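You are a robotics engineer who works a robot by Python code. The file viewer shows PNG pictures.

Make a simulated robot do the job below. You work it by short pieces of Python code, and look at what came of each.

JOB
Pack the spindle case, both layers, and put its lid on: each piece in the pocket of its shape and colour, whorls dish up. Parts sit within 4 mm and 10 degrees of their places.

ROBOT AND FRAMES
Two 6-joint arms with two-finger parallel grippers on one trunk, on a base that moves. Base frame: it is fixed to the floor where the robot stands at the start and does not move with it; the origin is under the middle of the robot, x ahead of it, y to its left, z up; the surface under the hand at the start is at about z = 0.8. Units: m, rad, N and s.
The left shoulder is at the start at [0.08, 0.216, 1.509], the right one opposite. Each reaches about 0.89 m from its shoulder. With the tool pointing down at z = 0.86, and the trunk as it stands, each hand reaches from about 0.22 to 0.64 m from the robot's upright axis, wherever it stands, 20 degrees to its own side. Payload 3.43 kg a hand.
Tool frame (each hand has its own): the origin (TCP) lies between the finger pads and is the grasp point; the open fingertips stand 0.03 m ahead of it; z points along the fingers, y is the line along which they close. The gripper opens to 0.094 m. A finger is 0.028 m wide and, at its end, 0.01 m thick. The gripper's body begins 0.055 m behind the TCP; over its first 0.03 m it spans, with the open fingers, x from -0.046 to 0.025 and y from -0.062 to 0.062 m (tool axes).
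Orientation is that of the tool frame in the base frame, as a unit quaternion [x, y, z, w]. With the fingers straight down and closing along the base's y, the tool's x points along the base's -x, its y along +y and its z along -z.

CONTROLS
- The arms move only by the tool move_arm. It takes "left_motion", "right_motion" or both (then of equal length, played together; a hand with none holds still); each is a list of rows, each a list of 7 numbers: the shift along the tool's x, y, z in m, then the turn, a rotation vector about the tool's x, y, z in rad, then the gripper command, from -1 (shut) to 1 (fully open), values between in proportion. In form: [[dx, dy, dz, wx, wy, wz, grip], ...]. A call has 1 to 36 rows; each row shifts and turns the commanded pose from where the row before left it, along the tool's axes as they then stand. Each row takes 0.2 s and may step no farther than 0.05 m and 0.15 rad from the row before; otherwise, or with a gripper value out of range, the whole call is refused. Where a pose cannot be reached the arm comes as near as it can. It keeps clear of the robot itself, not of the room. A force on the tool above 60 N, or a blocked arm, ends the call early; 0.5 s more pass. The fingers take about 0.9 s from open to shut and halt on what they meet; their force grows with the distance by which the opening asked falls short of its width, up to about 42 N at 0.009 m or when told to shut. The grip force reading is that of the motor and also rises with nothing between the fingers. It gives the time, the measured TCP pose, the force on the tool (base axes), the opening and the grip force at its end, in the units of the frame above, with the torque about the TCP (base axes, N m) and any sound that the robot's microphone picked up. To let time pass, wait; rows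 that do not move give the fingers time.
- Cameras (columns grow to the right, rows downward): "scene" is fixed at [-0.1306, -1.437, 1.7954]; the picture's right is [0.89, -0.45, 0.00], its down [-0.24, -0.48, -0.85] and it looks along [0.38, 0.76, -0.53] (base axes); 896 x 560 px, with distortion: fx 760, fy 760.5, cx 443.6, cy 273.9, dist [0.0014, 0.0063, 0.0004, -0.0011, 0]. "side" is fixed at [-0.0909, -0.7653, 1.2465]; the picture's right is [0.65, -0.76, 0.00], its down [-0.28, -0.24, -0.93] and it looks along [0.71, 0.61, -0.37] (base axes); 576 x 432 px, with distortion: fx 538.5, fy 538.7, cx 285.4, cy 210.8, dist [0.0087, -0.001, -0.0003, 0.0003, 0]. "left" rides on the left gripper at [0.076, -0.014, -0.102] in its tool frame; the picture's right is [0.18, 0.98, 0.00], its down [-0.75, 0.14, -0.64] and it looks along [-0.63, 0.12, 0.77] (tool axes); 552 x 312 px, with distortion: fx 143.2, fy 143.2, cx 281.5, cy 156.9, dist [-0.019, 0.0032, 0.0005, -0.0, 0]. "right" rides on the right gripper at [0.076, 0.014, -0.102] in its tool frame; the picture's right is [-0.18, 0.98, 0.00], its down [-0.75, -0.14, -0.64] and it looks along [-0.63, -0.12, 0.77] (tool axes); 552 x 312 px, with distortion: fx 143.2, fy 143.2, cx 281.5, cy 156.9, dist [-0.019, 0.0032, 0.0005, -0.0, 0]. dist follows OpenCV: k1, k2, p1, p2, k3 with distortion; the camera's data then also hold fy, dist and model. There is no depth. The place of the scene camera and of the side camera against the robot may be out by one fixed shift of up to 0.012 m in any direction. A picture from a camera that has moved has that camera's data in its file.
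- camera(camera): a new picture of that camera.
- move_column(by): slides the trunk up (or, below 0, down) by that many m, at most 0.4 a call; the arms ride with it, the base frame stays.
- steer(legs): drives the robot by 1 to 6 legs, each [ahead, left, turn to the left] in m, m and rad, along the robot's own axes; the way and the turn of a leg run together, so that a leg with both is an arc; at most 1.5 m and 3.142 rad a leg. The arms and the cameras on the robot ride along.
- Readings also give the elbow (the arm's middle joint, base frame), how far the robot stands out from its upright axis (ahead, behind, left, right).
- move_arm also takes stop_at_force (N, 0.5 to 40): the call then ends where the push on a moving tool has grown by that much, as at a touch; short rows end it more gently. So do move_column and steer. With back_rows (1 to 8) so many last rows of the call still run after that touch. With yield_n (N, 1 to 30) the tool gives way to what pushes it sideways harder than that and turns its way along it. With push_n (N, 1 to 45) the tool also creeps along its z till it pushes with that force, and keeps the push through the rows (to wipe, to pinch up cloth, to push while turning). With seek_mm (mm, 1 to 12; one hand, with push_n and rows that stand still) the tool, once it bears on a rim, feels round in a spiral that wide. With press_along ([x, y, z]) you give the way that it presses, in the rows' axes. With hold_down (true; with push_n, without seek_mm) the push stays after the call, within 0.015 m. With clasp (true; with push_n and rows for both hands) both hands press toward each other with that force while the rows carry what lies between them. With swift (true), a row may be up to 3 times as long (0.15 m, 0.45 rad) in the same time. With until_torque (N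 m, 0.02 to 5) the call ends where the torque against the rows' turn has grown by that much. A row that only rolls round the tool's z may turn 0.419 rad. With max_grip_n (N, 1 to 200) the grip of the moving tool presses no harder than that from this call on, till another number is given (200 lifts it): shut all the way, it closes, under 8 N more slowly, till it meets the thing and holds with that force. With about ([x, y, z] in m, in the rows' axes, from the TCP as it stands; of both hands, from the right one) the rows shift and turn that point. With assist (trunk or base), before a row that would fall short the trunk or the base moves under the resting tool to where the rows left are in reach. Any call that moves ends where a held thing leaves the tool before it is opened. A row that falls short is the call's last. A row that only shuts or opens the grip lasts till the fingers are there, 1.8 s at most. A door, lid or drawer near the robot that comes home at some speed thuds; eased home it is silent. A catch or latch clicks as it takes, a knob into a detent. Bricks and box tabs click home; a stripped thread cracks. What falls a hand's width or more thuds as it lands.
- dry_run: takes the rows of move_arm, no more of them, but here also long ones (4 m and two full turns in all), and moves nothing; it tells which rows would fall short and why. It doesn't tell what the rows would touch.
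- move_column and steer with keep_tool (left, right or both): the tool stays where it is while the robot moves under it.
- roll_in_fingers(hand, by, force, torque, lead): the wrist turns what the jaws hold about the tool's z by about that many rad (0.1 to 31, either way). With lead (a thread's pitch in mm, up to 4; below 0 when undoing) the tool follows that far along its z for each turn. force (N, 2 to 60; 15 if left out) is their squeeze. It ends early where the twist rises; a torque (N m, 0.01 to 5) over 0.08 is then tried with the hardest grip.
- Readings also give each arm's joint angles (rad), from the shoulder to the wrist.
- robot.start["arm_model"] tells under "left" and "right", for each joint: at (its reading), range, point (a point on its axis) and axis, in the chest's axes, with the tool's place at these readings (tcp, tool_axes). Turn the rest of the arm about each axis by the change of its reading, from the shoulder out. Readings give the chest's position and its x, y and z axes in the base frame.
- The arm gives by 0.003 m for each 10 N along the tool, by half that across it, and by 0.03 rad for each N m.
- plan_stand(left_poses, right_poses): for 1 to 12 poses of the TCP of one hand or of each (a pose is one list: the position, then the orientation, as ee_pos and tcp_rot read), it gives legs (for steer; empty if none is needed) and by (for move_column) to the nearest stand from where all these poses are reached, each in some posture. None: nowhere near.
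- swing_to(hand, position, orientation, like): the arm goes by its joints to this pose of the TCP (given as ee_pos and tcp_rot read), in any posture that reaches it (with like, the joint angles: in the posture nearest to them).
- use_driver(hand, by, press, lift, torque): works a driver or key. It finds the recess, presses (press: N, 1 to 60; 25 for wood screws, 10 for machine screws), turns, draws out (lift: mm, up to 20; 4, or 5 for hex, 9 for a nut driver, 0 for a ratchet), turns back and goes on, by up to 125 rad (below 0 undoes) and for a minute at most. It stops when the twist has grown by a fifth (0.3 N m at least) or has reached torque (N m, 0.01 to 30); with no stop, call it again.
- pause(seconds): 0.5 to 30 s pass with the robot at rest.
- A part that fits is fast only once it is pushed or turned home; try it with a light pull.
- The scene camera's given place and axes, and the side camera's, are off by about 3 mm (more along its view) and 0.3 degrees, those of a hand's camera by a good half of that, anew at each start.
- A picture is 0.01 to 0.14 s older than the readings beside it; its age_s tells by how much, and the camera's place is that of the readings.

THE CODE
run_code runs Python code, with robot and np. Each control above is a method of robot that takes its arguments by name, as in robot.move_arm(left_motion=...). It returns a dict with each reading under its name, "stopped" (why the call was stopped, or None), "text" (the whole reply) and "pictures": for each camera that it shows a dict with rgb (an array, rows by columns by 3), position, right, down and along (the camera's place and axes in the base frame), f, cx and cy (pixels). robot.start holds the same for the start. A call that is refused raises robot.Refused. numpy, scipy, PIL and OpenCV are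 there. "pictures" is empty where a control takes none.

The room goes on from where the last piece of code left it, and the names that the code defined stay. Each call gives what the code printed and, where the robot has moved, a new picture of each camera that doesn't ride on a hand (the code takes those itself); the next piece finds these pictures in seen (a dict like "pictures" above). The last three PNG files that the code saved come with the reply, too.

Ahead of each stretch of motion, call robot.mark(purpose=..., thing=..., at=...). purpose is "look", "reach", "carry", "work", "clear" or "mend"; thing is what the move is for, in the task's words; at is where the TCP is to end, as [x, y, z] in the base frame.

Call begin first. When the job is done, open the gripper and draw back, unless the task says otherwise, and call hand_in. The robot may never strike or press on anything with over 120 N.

Request:
begin()

```text
The code runs in /workdir/runs/start0.
time_s: 0.0
left_ee_pos: [0.5425, 0.0259, 1.0485]
left_tcp_rot: [0.001, 1.0, 0.0, 0.0]
left_contact_force: [0.7, 1.0, -0.5]
left_torque: [0.0, -0.02, -0.03]
left_width: 0.0937
left_grip_force: 0.1
left_joint angles: [-0.389, 0.433, 0.0, 1.438, 0.0, -1.871, 0.389]
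left_elbow: [0.2506, 0.1464, 1.1948]
right_ee_pos: [0.4366, -0.4232, 1.0493]
right_tcp_rot: [0.0, 1.0, 0.0, 0.0]
right_contact_force: [0.2, 0.2, 0.3]
right_torque: [0.0, -0.01, 0.02]
right_width: 0.0941
right_grip_force: 0.1
right_joint angles: [0.525, 0.192, 0.0, 1.792, 0.0, -1.984, -0.525]
right_elbow: [0.1718, -0.2699, 1.161]
trunk travel left (down, up): [-0.84, 0.0]
robot x, y, heading: [-0.0015, 0.0034, 0.001]
stands out: [0.593, 0.332, 0.307, 0.484]
chest position: [0.0005, 0.0006, 1.5081]
chest axes: [[1.0, 0.0, -0.0002], [0.0, 1.0, 0.0001], [0.0002, -0.0001, 1.0]]
at 0 s; pictures: scene, side
```

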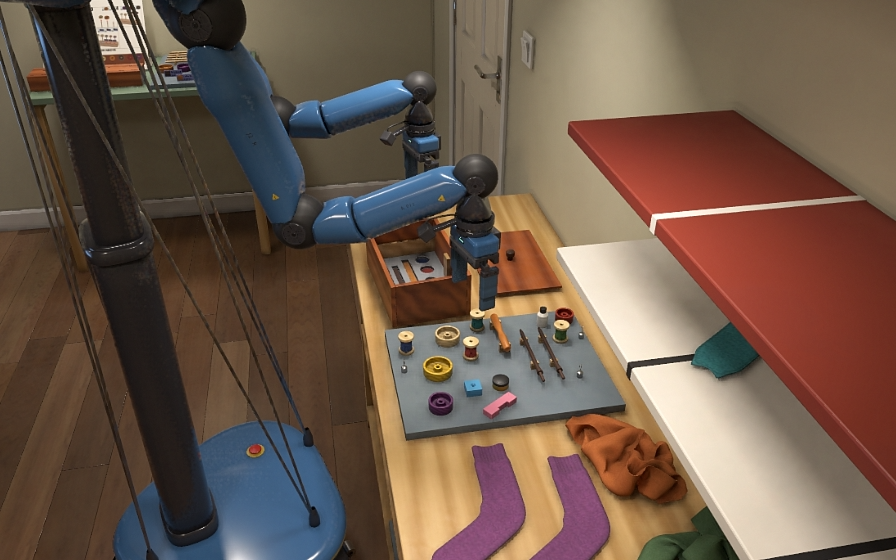

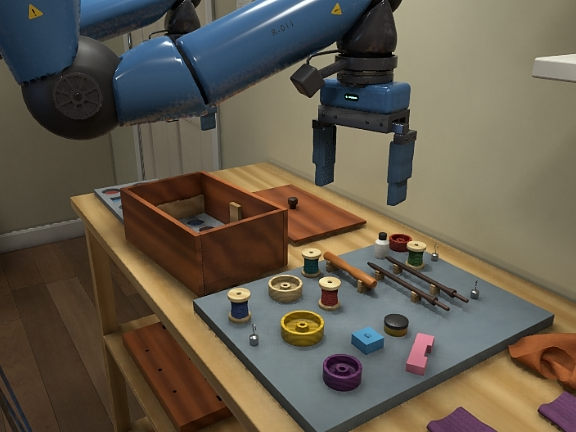

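```python
from PIL import Image
import cv2
print(robot.start.keys())
P={}
for c in ['scene','side','left','right']:
    r=robot.camera(camera=c)
    p=r['pictures'][c]; P[c]=p
    print(c,{k:v for k,v in p.items() if k!='rgb'})
def save(a,name,s=1,box=None):
    if box: a=a[box[1]:box[3],box[0]:box[2]]
    if s!=1: a=cv2.resize(a,None,fx=s,fy=s,interpolation=cv2.INTER_CUBIC)
    Image.fromarray(a).save(name)
save(P['left']['rgb'],'l.png',2.5)
save(P['right']['rgb'],'r.png',2.5)
save(P['scene']['rgb'],'s.png',4,(340,190,660,450))
print(robot.start['arm_model'])
```

```text
dict_keys(['stopped', 'text', 'time_s', 'left_ee_pos', 'left_tcp_rot', 'left_contact_force', 'left_torque', 'left_width', 'left_grip_force', 'left_joint angles', 'left_elbow', 'right_ee_pos', 'right_tcp_rot', 'right_contact_force', 'right_torque', 'right_width', 'right_grip_force', 'right_joint angles', 'right_elbow', 'trunk travel left (down, up)', 'robot x, y, heading', 'stands out', 'chest position', 'chest axes', 'pictures', 'arm_model'])
scene {'position': array([-0.1306, -1.437 ,  1.7954]), 'right': array([ 0.893, -0.45 ,  0.   ]), 'down': array([-0.2394, -0.4751, -0.8468]), 'along': array([ 0.381 ,  0.7562, -0.532 ]), 'f': 760.0, 'cx': 443.6, 'cy': 273.9, 'fy': 760.5, 'dist': array([ 0.0014,  0.0063,  0.0004, -0.0011,  0.    ]), 'model': 'radial', 'age_s': 0.073}
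side {'position': array([-0.0909, -0.7653,  1.2465]), 'right': array([ 0.6519, -0.7583,  0.    ]), 'down': array([-0.2781, -0.2391, -0.9303]), 'along': array([ 0.7054,  0.6065, -0.3667]), 'f': 538.5, 'cx': 285.4, 'cy': 210.8, 'fy': 538.7, 'dist': array([ 0.0087, -0.001 , -0.0003,  0.0003,  0.    ]), 'model': 'radial', 'age_s': 0.086}
left {'position': array([0.4661, 0.0106, 1.1513]), 'right': array([-1.822e-01,  9.833e-01,  3.000e-04]), 'down': array([0.7552, 0.1398, 0.6404]), 'along': array([ 0.6296,  0.1169, -0.7681]), 'f': 143.2, 'cx': 281.5, 'cy': 156.9, 'fy': 143.2, 'dist': array([-0.019 ,  0.0032,  0.0005, -0.    ,  0.    ]), 'model': 'radial', 'age_s': 0.019}
right {'position': array([ 0.3587, -0.4081,  1.1501]), 'right': array([1.836e-01, 9.830e-01, 1.000e-04]), 'down': array([ 0.7545, -0.1409,  0.641 ]), 'along': array([ 0.6302, -0.1176, -0.7675]), 'f': 143.2, 'cx': 281.5, 'cy': 156.9, 'fy': 143.2, 'dist': array([-0.019 ,  0.0032,  0.0005, -0.    ,  0.    ]), 'model': 'radial', 'age_s': 0.024}
{'left': {'at': [-0.38921, 0.43337, 0.0, 1.4378, 0.0, -1.87099, 0.38921], 'range': [[-1.8675, 1.8675], [-1.15192, 2.16421], [0.0, 0.0], [0.03491, 2.56563], [-2.86234, 2.86234], [-2.00713, 2.00713], [-3.00197, 3.00197]], 'point': [[0.0796, 0.2158, 0.1021], [0.0797, 0.2158, 0.0002], [0.1219, 0.1984, -0.0985], [0.2516, 0.1452, -0.3131], [0.3516, 0.1042, -0.3184], [0.5424, 0.026, -0.2545], [0.5424, 0.026, -0.3245]], 'axis': [[-0.0002, 0.0001, 1.0], [-0.3794, -0.9252, 0.0], [0.0, 0.0, 0.0], [-0.3794, -0.9252, 0.0], [-0.8837, 0.3624, -0.2961], [-0.3794, -0.9252, -0.0001], [-0.0003, 0.0001, 1.0]], 'slides': [False, False, False, False, False, False, False], 'tcp': [0.5425, 0.026, -0.4595], 'tool_axes': [[-1.0, 0.0, -0.0003], [0.0, 1.0, -0.0001], [0.0003, -0.0001, -1.0]]}, 'right':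 {'at': [0.52569, 0.19216, 0.0, 1.79263, 0.0, -1.98496, -0.52569], 'range': [[-1.8675, 1.8675], [-1.15192, 2.16421], [0.0, 0.0], [0.03491, 2.56563], [-2.86234, 2.86234], [-2.00713, 2.00713], [-3.00197, 3.00197]], 'point': [[0.0796, -0.2155, 0.1021], [0.0797, -0.2155, 0.0002], [0.0977, -0.2259, -0.1065], [0.1711, -0.2685, -0.3484], [0.2644, -0.3227, -0.3414], [0.4354, -0.4219, -0.2545], [0.4354, -0.4219, -0.3245]], 'axis': [[0.0002, -0.0001, -1.0], [-0.5019, -0.865, 0.0], [0.0, 0.0, 0.0], [-0.5019, -0.865, 0.0], [0.7918, -0.4594, 0.4026], [-0.5019, -0.8649, 0.0], [0.0002, -0.0001, -1.0]], 'slides': [False, False, False, False, False, False, False], 'tcp': [0.4354, -0.4219, -0.4595], 'tool_axes': [[-1.0, 0.0001, -0.0002], [0.0001, 1.0, -0.0001], [0.0002, -0.0001, -1.0]]}}
at 4 s; pictures: l.png, r.png, s.png
```

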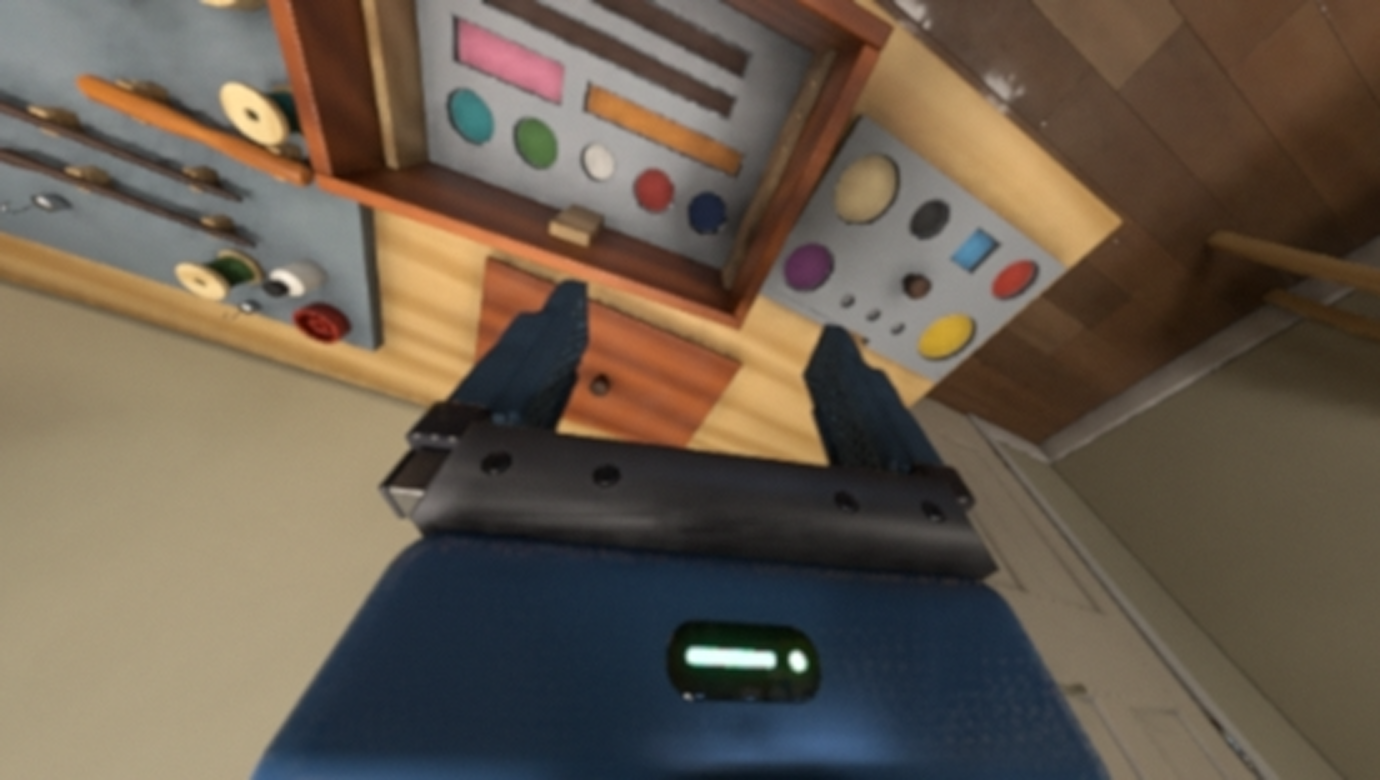

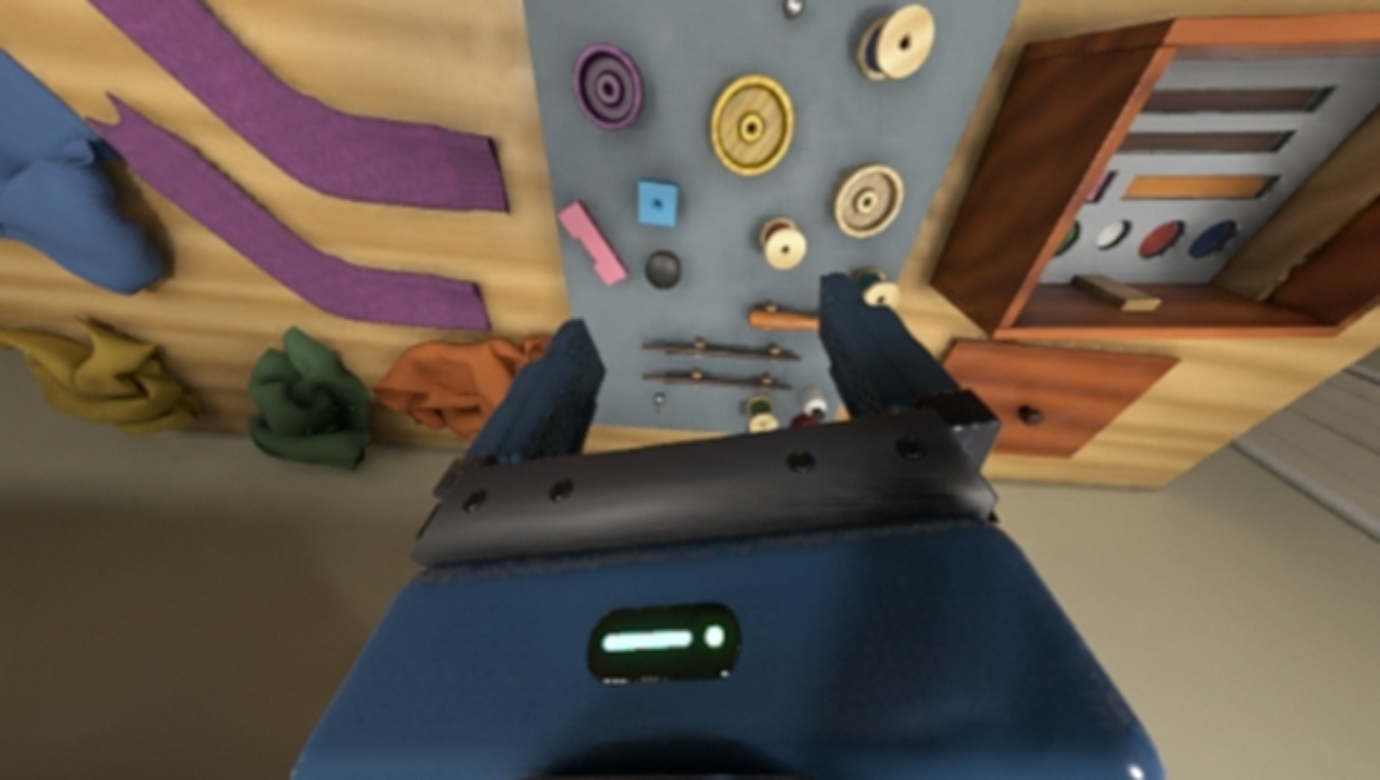

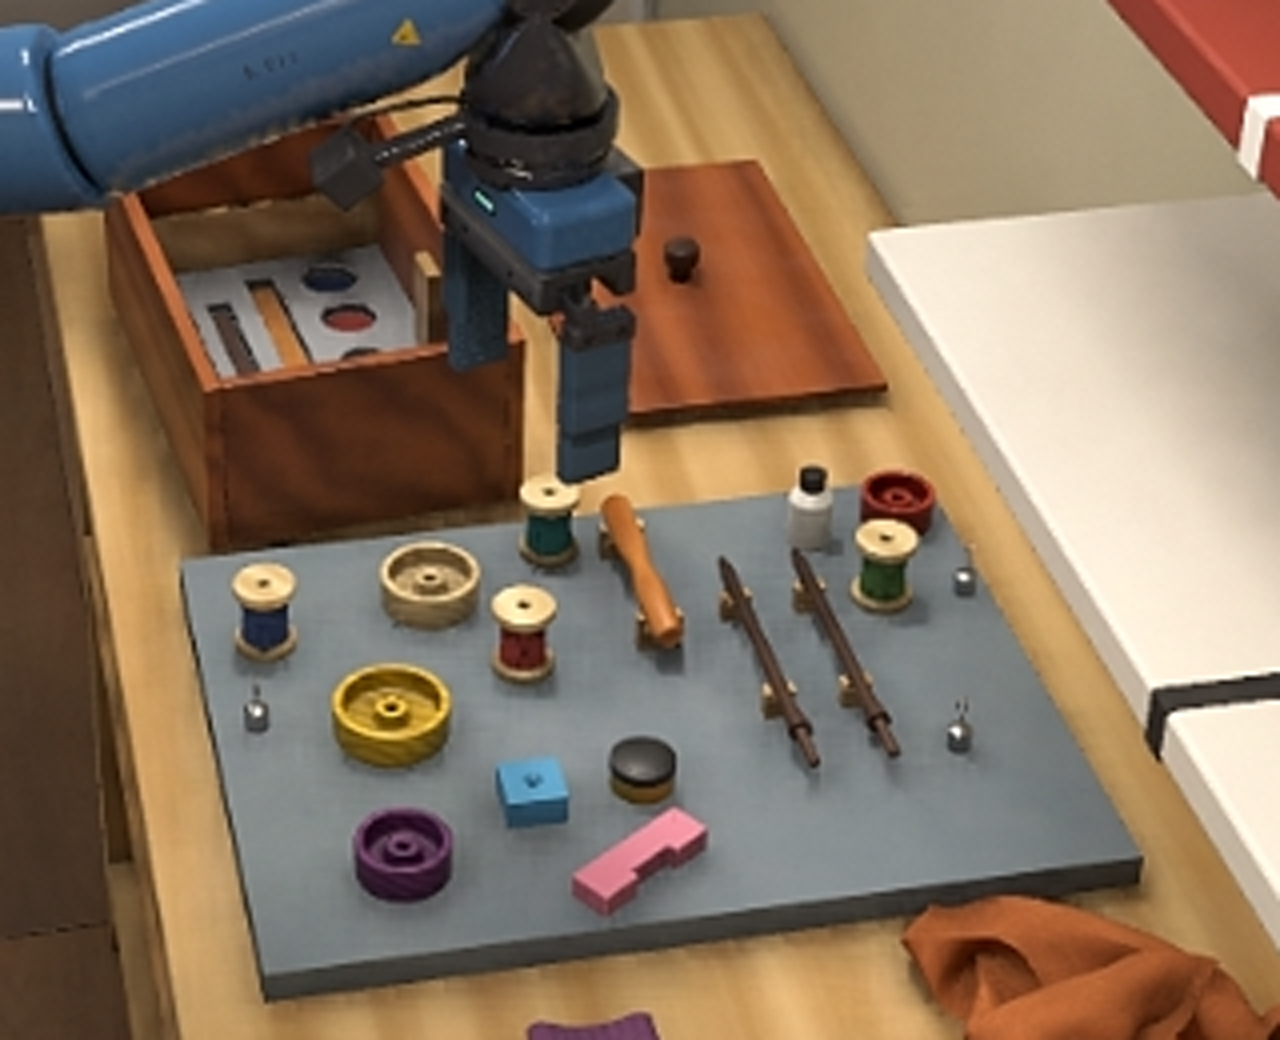

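```python
save(P['side']['rgb'],'a.png',4,(180,200,576,432))
save(P['side']['rgb'],'b.png',5,(60,140,380,432))
save(P['scene']['rgb'],'c.png',5,(10,0,290,130))
```

```text
at 4 s; pictures: a.png, b.png, c.png
```

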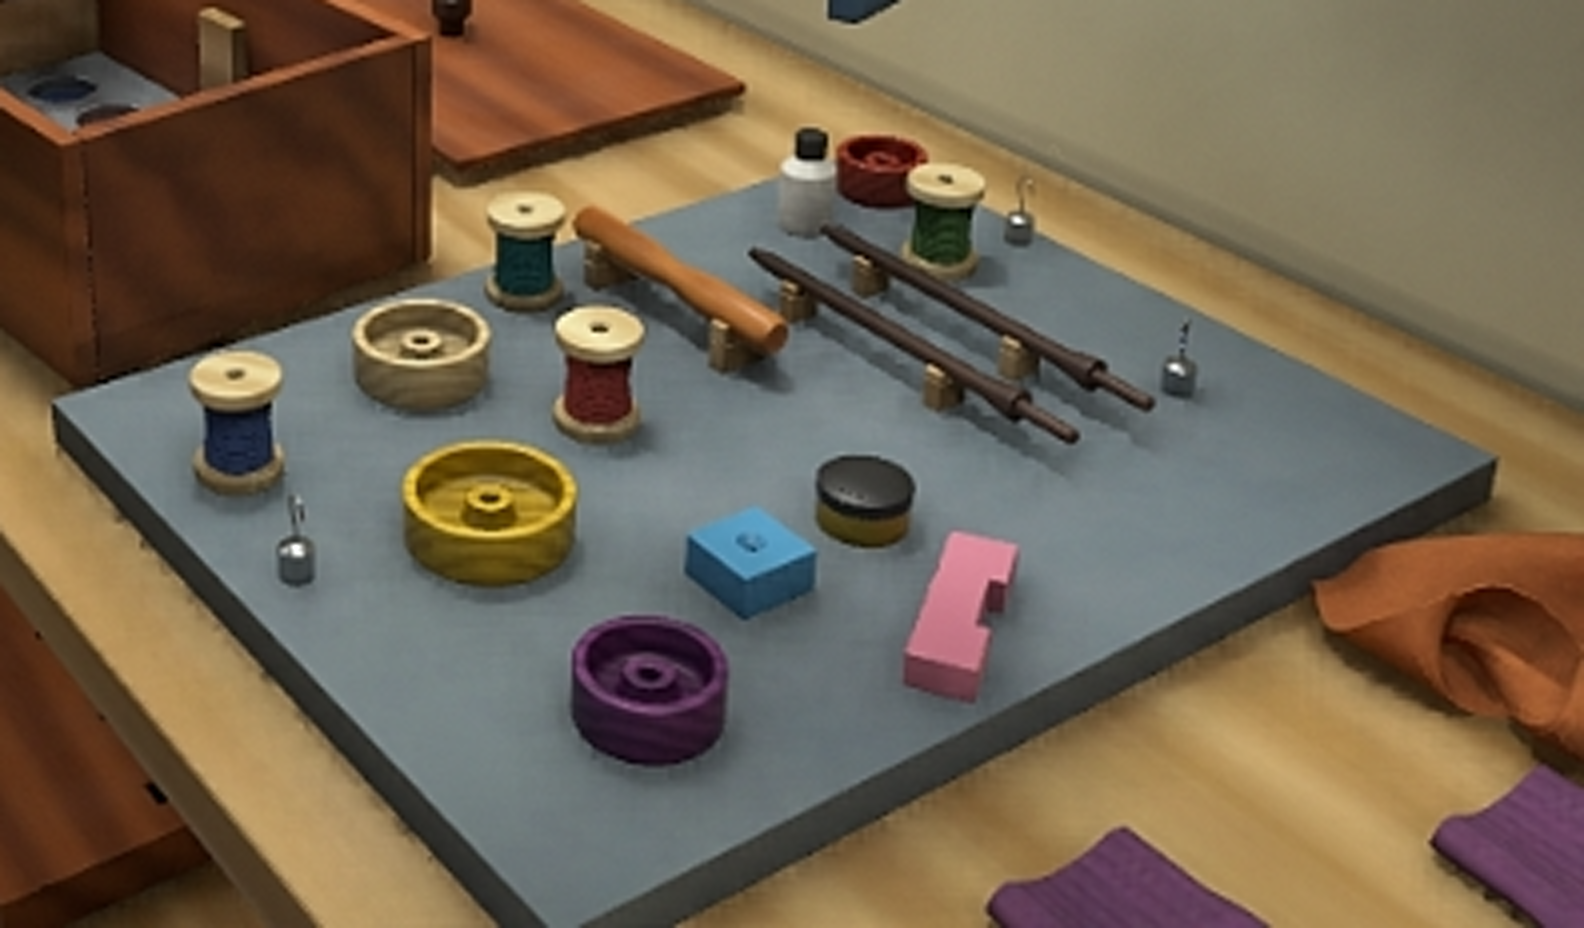

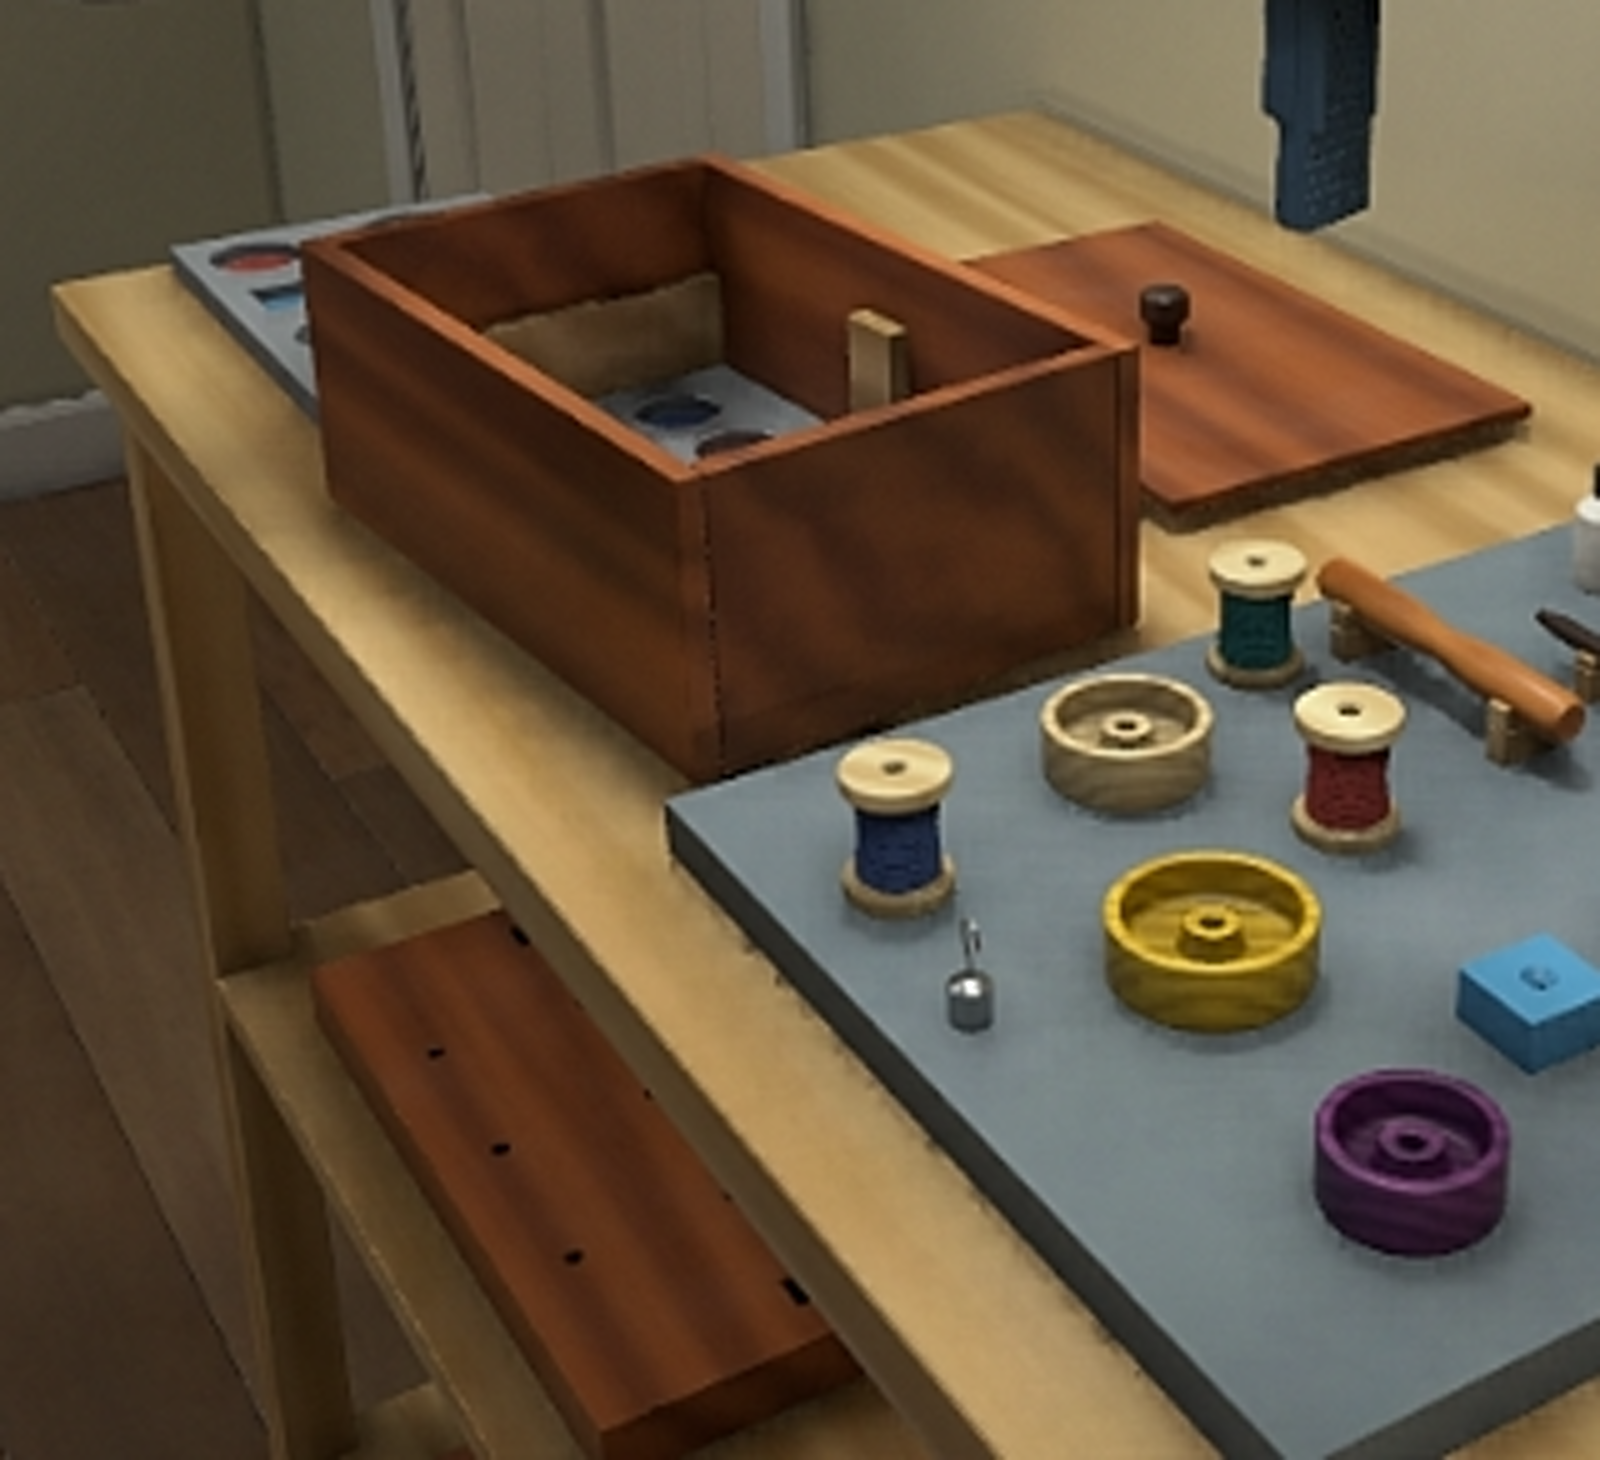

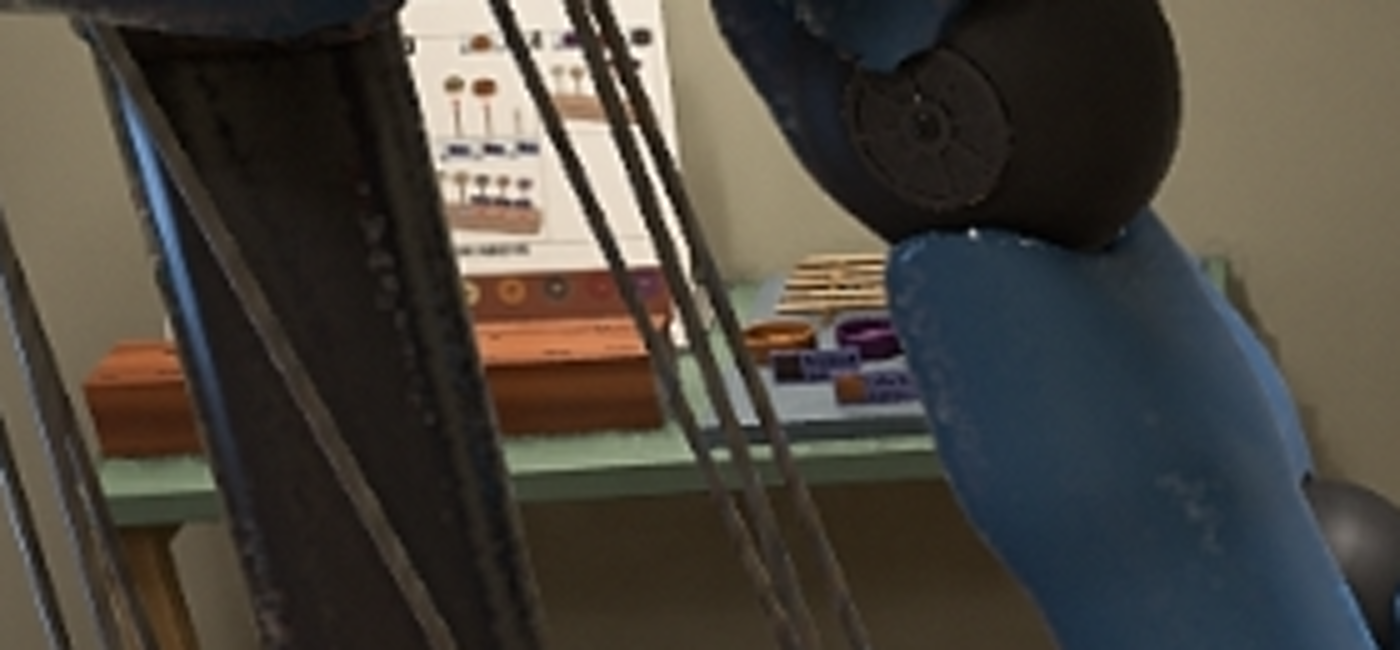

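```python
import pickle
from scipy.spatial.transform import Rotation as Rot
from scipy.optimize import least_squares
np.set_printoptions(precision=4,suppress=True,linewidth=160)
def camR(p):
    M=np.array([p['right'],p['down'],p['along']],float)
    U,S,Vt=np.linalg.svd(M); return U@Vt
def proj(p,X):
    X=np.atleast_2d(np.asarray(X,float))
    c=(X-p['position'])@camR(p).T
    x=c[:,0]/c[:,2]; y=c[:,1]/c[:,2]
    k1,k2,p1,p2,k3=p['dist']; r2=x*x+y*y
    d=1+k1*r2+k2*r2*r2+k3*r2**3
    xd=x*d+2*p1*x*y+p2*(r2+2*x*x); yd=y*d+p1*(r2+2*y*y)+2*p2*x*y
    return np.stack([p['f']*xd+p['cx'],p['fy']*yd+p['cy']],1)
def ray(p,uv):
    uv=np.atleast_2d(np.asarray(uv,float))
    xd=(uv[:,0]-p['cx'])/p['f']; yd=(uv[:,1]-p['cy'])/p['fy']
    x=xd.copy();y=yd.copy();k1,k2,p1,p2,k3=p['dist']
    for i in range(20):
        r2=x*x+y*y; d=1+k1*r2+k2*r2*r2+k3*r2**3
        x=(xd-2*p1*x*y-p2*(r2+2*x*x))/d; y=(yd-p1*(r2+2*y*y)-2*p2*x*y)/d
    v=np.stack([x,y,np.ones_like(x)],1)@camR(p)
    return v/np.linalg.norm(v,axis=1,keepdims=True)
def onz(p,uv,z):
    v=ray(p,uv); t=(z-p['position'][2])/v[:,2]
    return np.squeeze(p['position']+v*t[:,None])
def tri(obs):
    A=np.zeros((3,3));b=np.zeros(3)
    for p,uv in obs:
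        v=ray(p,uv)[0]; M=np.eye(3)-np.outer(v,v); A+=M; b+=M@p['position']
    X=np.linalg.solve(A,b)
    return X,[ (proj(p,X)[0]-uv).round(1) for p,uv in obs]
def unz(uv,s,box=(0,0)):
    return (np.array(uv,float)+0.5)/s-0.5+np.array(box[:2])
S=lambda u,v:(P['scene'],unz((u,v),4,(340,190)))
A=lambda u,v:(P['side'],unz((u,v),4,(180,200)))
B=lambda u,v:(P['side'],unz((u,v),5,(60,140)))
L=lambda u,v:(P['left'],unz((u,v),2.5))
Rr=lambda u,v:(P['right'],unz((u,v),2.5))
F={
'blue_sp':[S(263,583),A(235,374),Rr(904,43)],
'red_sp':[S(523,605),A(599,328),Rr(787,249)],
'teal_sp':[S(548,493),A(526,210),Rr(882,296),L(247,114)],
'green_sp':[S(886,538),A(946,179),Rr(763,424),L(201,280)],
'beige':[S(429,577),A(421,341),Rr(866,202)],
'yellow':[S(392,708),A(489,498),Rr(751,127)],
'purple':[S(403,846),A(648,674),Rr(608,89)],
'redw':[S(897,496),A(881,158),L(322,324)],
'block':[S(533,778),A(751,541),Rr(657,204)],
'tin':[S(643,759),A(865,480),Rr(663,270)],
'bottlecap':[S(813,472),A(811,135),L(273,289)],
'lidknob':[S(681,247),B(1164,293),L(600,386),Rr(1032,416)],
'case_nr':[S(205,390),B(683,482),Rr(1171,21)],
'case_fr':[S(523,340),B(1137,347),Rr(997,335),L(318,182)],
'case_fl':[B(708,155),L(738,326),Rr(1338,333)],
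'case_nl':[B(303,243),L(893,27)],
'lid_fr':[S(886,386),B(1532,407)],
'lid_fl':[S(757,160),B(1157,222),Rr(1073,456)],
'lid_nr':[B(1172,503),L(489,257),Rr(955,340)],
'lid_nl':[L(741,363),Rr(1177,358)],
'mat_nl':[S(182,563),A(53,402)],
'mat_fr':[S(1141,857),A(1496,459)],
'tray_nl':[B(171,247),L(1060,268)],
'tab_nl':[B(52,287),L(1122,221)],
'bluepocket':[S(329,277),B(678,411),L(707,213),Rr(1213,238)],
'hook1':[S(256,708),A(295,548),Rr(793,6)],
'hook2':[S(959,731),A(1179,366),Rr(659,398),L(50,202)],
'hook3':[S(964,573),A(1019,218),L(250,307)],
'rib':[S(428,256),B(875,318),L(572,233),Rr(1140,304)],
}
for k,o in F.items():
    X,e=tri(o); print(k,X,*e)
```

```text
blue_sp [ 0.3567 -0.2942  0.8702] [-0.8 -0.4] [-0.6 -0. ] [-1.6  2. ]
red_sp [ 0.4661 -0.3656  0.8664] [-1.6 -0. ] [-2.3  0.9] [-1.7  3.3]
teal_sp [ 0.5258 -0.283   0.8623] [-1.6  0.8] [-3.2  2.5] [-0.8  4.1] [-2.2 -0.1]
green_sp [ 0.6641 -0.3972  0.8601] [-1.8  1.4] [-2.8  3.4] [-0.3  2.5] [-1.3  1.8]
beige [ 0.4464 -0.3001  0.8468] [-1.5  0. ] [-1.1  0.1] [-1.6  2.5]
yellow [ 0.3843 -0.3826  0.8435] [-1.5 -0.5] [-1.7  0.7] [-1.6  3.3]
purple [ 0.3459 -0.4734  0.8408] [-1.1 -0.4] [-2.3  0.9] [-1.1  3.3]
redw [ 0.7136 -0.3418  0.8376] [-0.7  0.9] [-2.   2.3] [-1.8  2.7]
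block [ 0.421  -0.4603  0.842 ] [-1.6  0.1] [-2.5  0.9] [-1.1  3.3]
tin [ 0.4754 -0.4701  0.8406] [-2.   0.1] [-2.8  2. ] [-1.1  3.6]
bottlecap [ 0.6611 -0.3354  0.8658] [-0.7  0.9] [-1.9  1.9] [-1.8  2.8]
lidknob [ 0.7407 -0.0623  0.838 ] [-1.8  1.9] [-2.8  3.6] [-1.2  1.6] [0.7 3.5]
case_nr [ 0.3697 -0.1975  0.9243] [-0.3  0.6] [ 0.1 -0.6] [0.3 0.5]
case_fr [ 0.5471 -0.2122  0.9122] [-1.9  1. ] [-3.6  2.6] [-1.5  4. ] [-2.3  2. ]
case_fl [0.592  0.0565 0.9142] [-2.8  2.4] [-1.5 -0.2] [1.  3.5]
case_nl [0.4267 0.0896 0.9181] [-1.6 -0.4] [-2.7  2.3]
lid_fr [ 0.7876 -0.2273  0.8232] [0. 0.] [-0. -0.]
lid_fl [0.8673 0.0488 0.8165] [-1.7  0.8] [-2.6  2. ] [-1.4  3.3]
lid_nr [ 0.6177 -0.1713  0.8146] [-2.5  3.8] [-1.8  0.5] [1.  2.1]
lid_nl [0.6914 0.0965 0.8086] [ 0.3 -0.9] [-0.2  0.9]
mat_nl [ 0.3493 -0.2053  0.8269] [-0.2 -0.4] [0.3 0.5]
mat_fr [ 0.6625 -0.6234  0.8255] [-0.  -0.1] [0.  0.1]
tray_nl [0.5225 0.3537 0.8301] [0.3 0.1] [ 0.5 -0.1]
tab_nl [0.4789 0.3901 0.8142] [-0.3 -0.1] [-0.5  0.1]
bluepocket [0.5408 0.0227 0.8274] [-1.5  1. ] [-2.6  1.9] [-1.9  0.5] [0.7 4. ]
hook1 [ 0.3275 -0.3496  0.8398] [-0.6 -0.3] [-0.8  0. ] [-1.1  1.8]
hook2 [ 0.63   -0.5148  0.8297] [-2.   1.6] [-3.3  4.1] [-0.2  2.8] [-2.2  1.5]
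hook3 [ 0.7096 -0.4113  0.8319] [-0.6  1.3] [-2.3  2.1] [-2.   2.7]
rib [ 0.5603 -0.0725  0.8842] [-1.7  2.3] [-2.8  2.4] [-2.2  1.8] [1.9 4.2]
at 4 s; pictures: none, as the robot has not moved
```

```python
print(r['text'])
def adj(p,d):
    q=dict(p); R=camR(p)@Rot.from_rotvec(d[3:6]).as_matrix().T
    q['right'],q['down'],q['along']=R; q['position']=p['position']+d[:3]; return q
names=['scene','side','left','right']
def nm(p):
    for n in names:
        if P[n] is p: return n
keys=list(F)
X0=np.array([tri(F[k])[0] for k in keys])
def cams(x):
    sh=x[24:27]; C={}
    for i,n in enumerate(names):
        d=x[6*i:6*i+6].copy()
        if i<2: d[:3]+=sh
        C[n]=adj(P[n],d)
    return C
def res(x):
    C=cams(x); X=x[27:].reshape(-1,3); out=[]
    for j,k in enumerate(keys):
        for p,uv in F[k]:
            out+=list((proj(C[nm(p)],X[j])[0]-uv)/0.4)
    for i in range(4):
        s=1 if i<2 else 0.6
        out+=list(x[6*i:6*i+3]/(0.003*s))+list(x[6*i+3:6*i+6]/(0.005*s))
    out+=list(x[24:27]/0.006)
    return np.array(out)
sol=least_squares(res,np.r_[np.zeros(27),X0.ravel()],loss='soft_l1')
print(sol.x[:24].reshape(4,6),sol.x[24:27])
C=cams(sol.x); X=sol.x[27:].reshape(-1,3)
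for j,k in enumerate(keys):
    print(k,X[j],*[(proj(C[nm(p)],X[j])[0]-uv).round(1) for p,uv in F[k]])
```

```text
taken
[[ 0.0012  0.0004 -0.0009  0.0001  0.003   0.0007]
 [-0.0021 -0.0004 -0.0002 -0.0013  0.0044  0.0036]
 [-0.0006  0.0007 -0.0004  0.0006 -0.0009 -0.    ]
 [ 0.0009 -0.0007  0.0009 -0.0005 -0.0016 -0.0056]] [-0.0029 -0.0001 -0.0064]
blue_sp [ 0.3567 -0.286   0.854 ] [ 0.2 -0.1] [0.  0.1] [ 0.  -0.1]
red_sp [ 0.467  -0.3615  0.8532] [ 0.3 -0.1] [-0.3  0. ] [-0.2 -0. ]
teal_sp [ 0.5237 -0.2833  0.8553] [-0.  -0.1] [ 0.  -0.2] [-1.3  0.5] [ 0.3 -1.7]
green_sp [ 0.6618 -0.3976  0.8544] [-0.1 -0.2] [ 0.3 -0. ] [ 0.  -0.3] [ 0.1 -0.1]
beige [ 0.4489 -0.292   0.83  ] [0.3 0.1] [ 0.1 -0.1] [ 0.2 -0.3]
yellow [ 0.383  -0.3792  0.8304] [-0.2 -0.2] [-0.   0.1] [-0.1  0.2]
purple [ 0.3427 -0.473   0.8305] [-0.1  0. ] [ 0.1 -0. ] [ 0.1 -0. ]
redw [ 0.7099 -0.341   0.8298] [ 0.  -0.1] [-0.1  0.1] [-0.1  0.1]
block [ 0.4191 -0.4594  0.8311] [-0.1  0.3] [-0.  -0.2] [0. 0.]
tin [ 0.474  -0.4695  0.8308] [-0.2 -0.2] [-0.1  0.2] [-0.1  0.5]
bottlecap [ 0.6571 -0.3349  0.8582] [-0.1  0.1] [ 0.1 -0.3] [ 0.1 -0.2]
lidknob [ 0.7408 -0.0602  0.8309] [-0.1  0.2] [-0.   0.7] [-0.2  0.3] [0.9 0.6]
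case_nr [ 0.3727 -0.1808  0.9054] [ 0.4 -0. ] [-0.6 -0.2] [-0.2 -0.1]
case_fr [ 0.5455 -0.2125  0.9054] [-0.2 -0.1] [-0.3 -0.2] [-2.5 -0.1] [0.  0.1]
case_fl [0.5946 0.0623 0.9062] [ 0.3 -0.6] [ 0.3 -0.4] [-0.1 -0.1]
case_nl [0.4217 0.0968 0.9048] [-1.2 -0.1] [-0.2  0.1]
lid_fr [ 0.7869 -0.2201  0.8081] [0.  0.1] [-0. -0.]
lid_fl [0.869  0.0533 0.8061] [-0.1 -0.3] [-0.2  0.1] [-1.2  0.1]
lid_nr [ 0.6182 -0.1692  0.8081] [0.5 0.1] [-0.   0.1] [ 1.4 -0.3]
lid_nl [0.6957 0.0977 0.8062] [-0.  0.] [ 0. -0.]
mat_nl [ 0.3476 -0.1951  0.8109] [-0.1 -0.5] [0.1 0.2]
mat_fr [ 0.6589 -0.6209  0.8134] [-0.   0.1] [-0.  -0.1]
tray_nl [0.5257 0.3755 0.8106] [1.5 0.2] [ 0.5 -0.1]
tab_nl [0.479  0.4132 0.7949] [-0.1 -0.1] [-0.1  0. ]
bluepocket [0.541  0.0278 0.8171] [-0.1  0. ] [-0.1 -0.1] [ 0.  -0.1] [-0.1  0.1]
hook1 [ 0.3257 -0.3447  0.8253] [0.3 0.3] [ 0.4 -0. ] [ 0.6 -0.4]
hook2 [ 0.6281 -0.5153  0.8241] [-0.  -0.1] [-0.   0.4] [0.4 0.5] [-0.1  0.1]
hook3 [ 0.7059 -0.4107  0.8242] [0.2 0.4] [-0.3 -0.1] [-0.1  0.1]
rib [ 0.5597 -0.0703  0.8755] [-0.2  1.3] [0.1 0.2] [-0.2  0.4] [0.7 0.1]
at 4 s; pictures: none, as the robot has not moved
```

```python
def ortho(p,z,xr,yr,res=0.0005,grid=0.02,name=None):
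    # picture: up = +x, left = +y
    xs=np.arange(xr[1],xr[0],-res); ys=np.arange(yr[1],yr[0],-res)
    XX,YY=np.meshgrid(xs,ys,indexing='ij')
    uv=proj(p,np.stack([XX.ravel(),YY.ravel(),np.full(XX.size,z)],1)).astype(np.float32)
    im=cv2.remap(p['rgb'],uv[:,0].reshape(XX.shape),uv[:,1].reshape(XX.shape),cv2.INTER_CUBIC)
    im=np.ascontiguousarray(im)
    if grid:
        for gx in np.arange(np.ceil(xr[0]/grid)*grid,xr[1],grid):
            i=int(round((xr[1]-gx)/res)); cv2.line(im,(0,i),(12,i),(255,255,0),1); cv2.putText(im,'%.2f'%gx,(14,i+4),0,0.4,(255,255,0),1)
        for gy in np.arange(np.ceil(yr[0]/grid)*grid,yr[1],grid):
            j=int(round((yr[1]-gy)/res)); cv2.line(im,(j,0),(j,12),(255,255,0),1); cv2.putText(im,'%.2f'%gy,(j-18,24),0,0.35,(255,255,0),1)
    if name: Image.fromarray(im).save(name)
    return im
ortho(C['left'],0.820,(0.34,0.74),(-0.24,0.42),0.0004,name='a.png')
ortho(C['right'],0.830,(0.28,0.76),(-0.64,-0.16),0.0004,name='b.png')
ortho(C['scene'],0.830,(0.28,0.76),(-0.64,-0.16),0.0004,name='c.png');
```

```text
at 4 s; pictures: a.png, b.png, c.png
```

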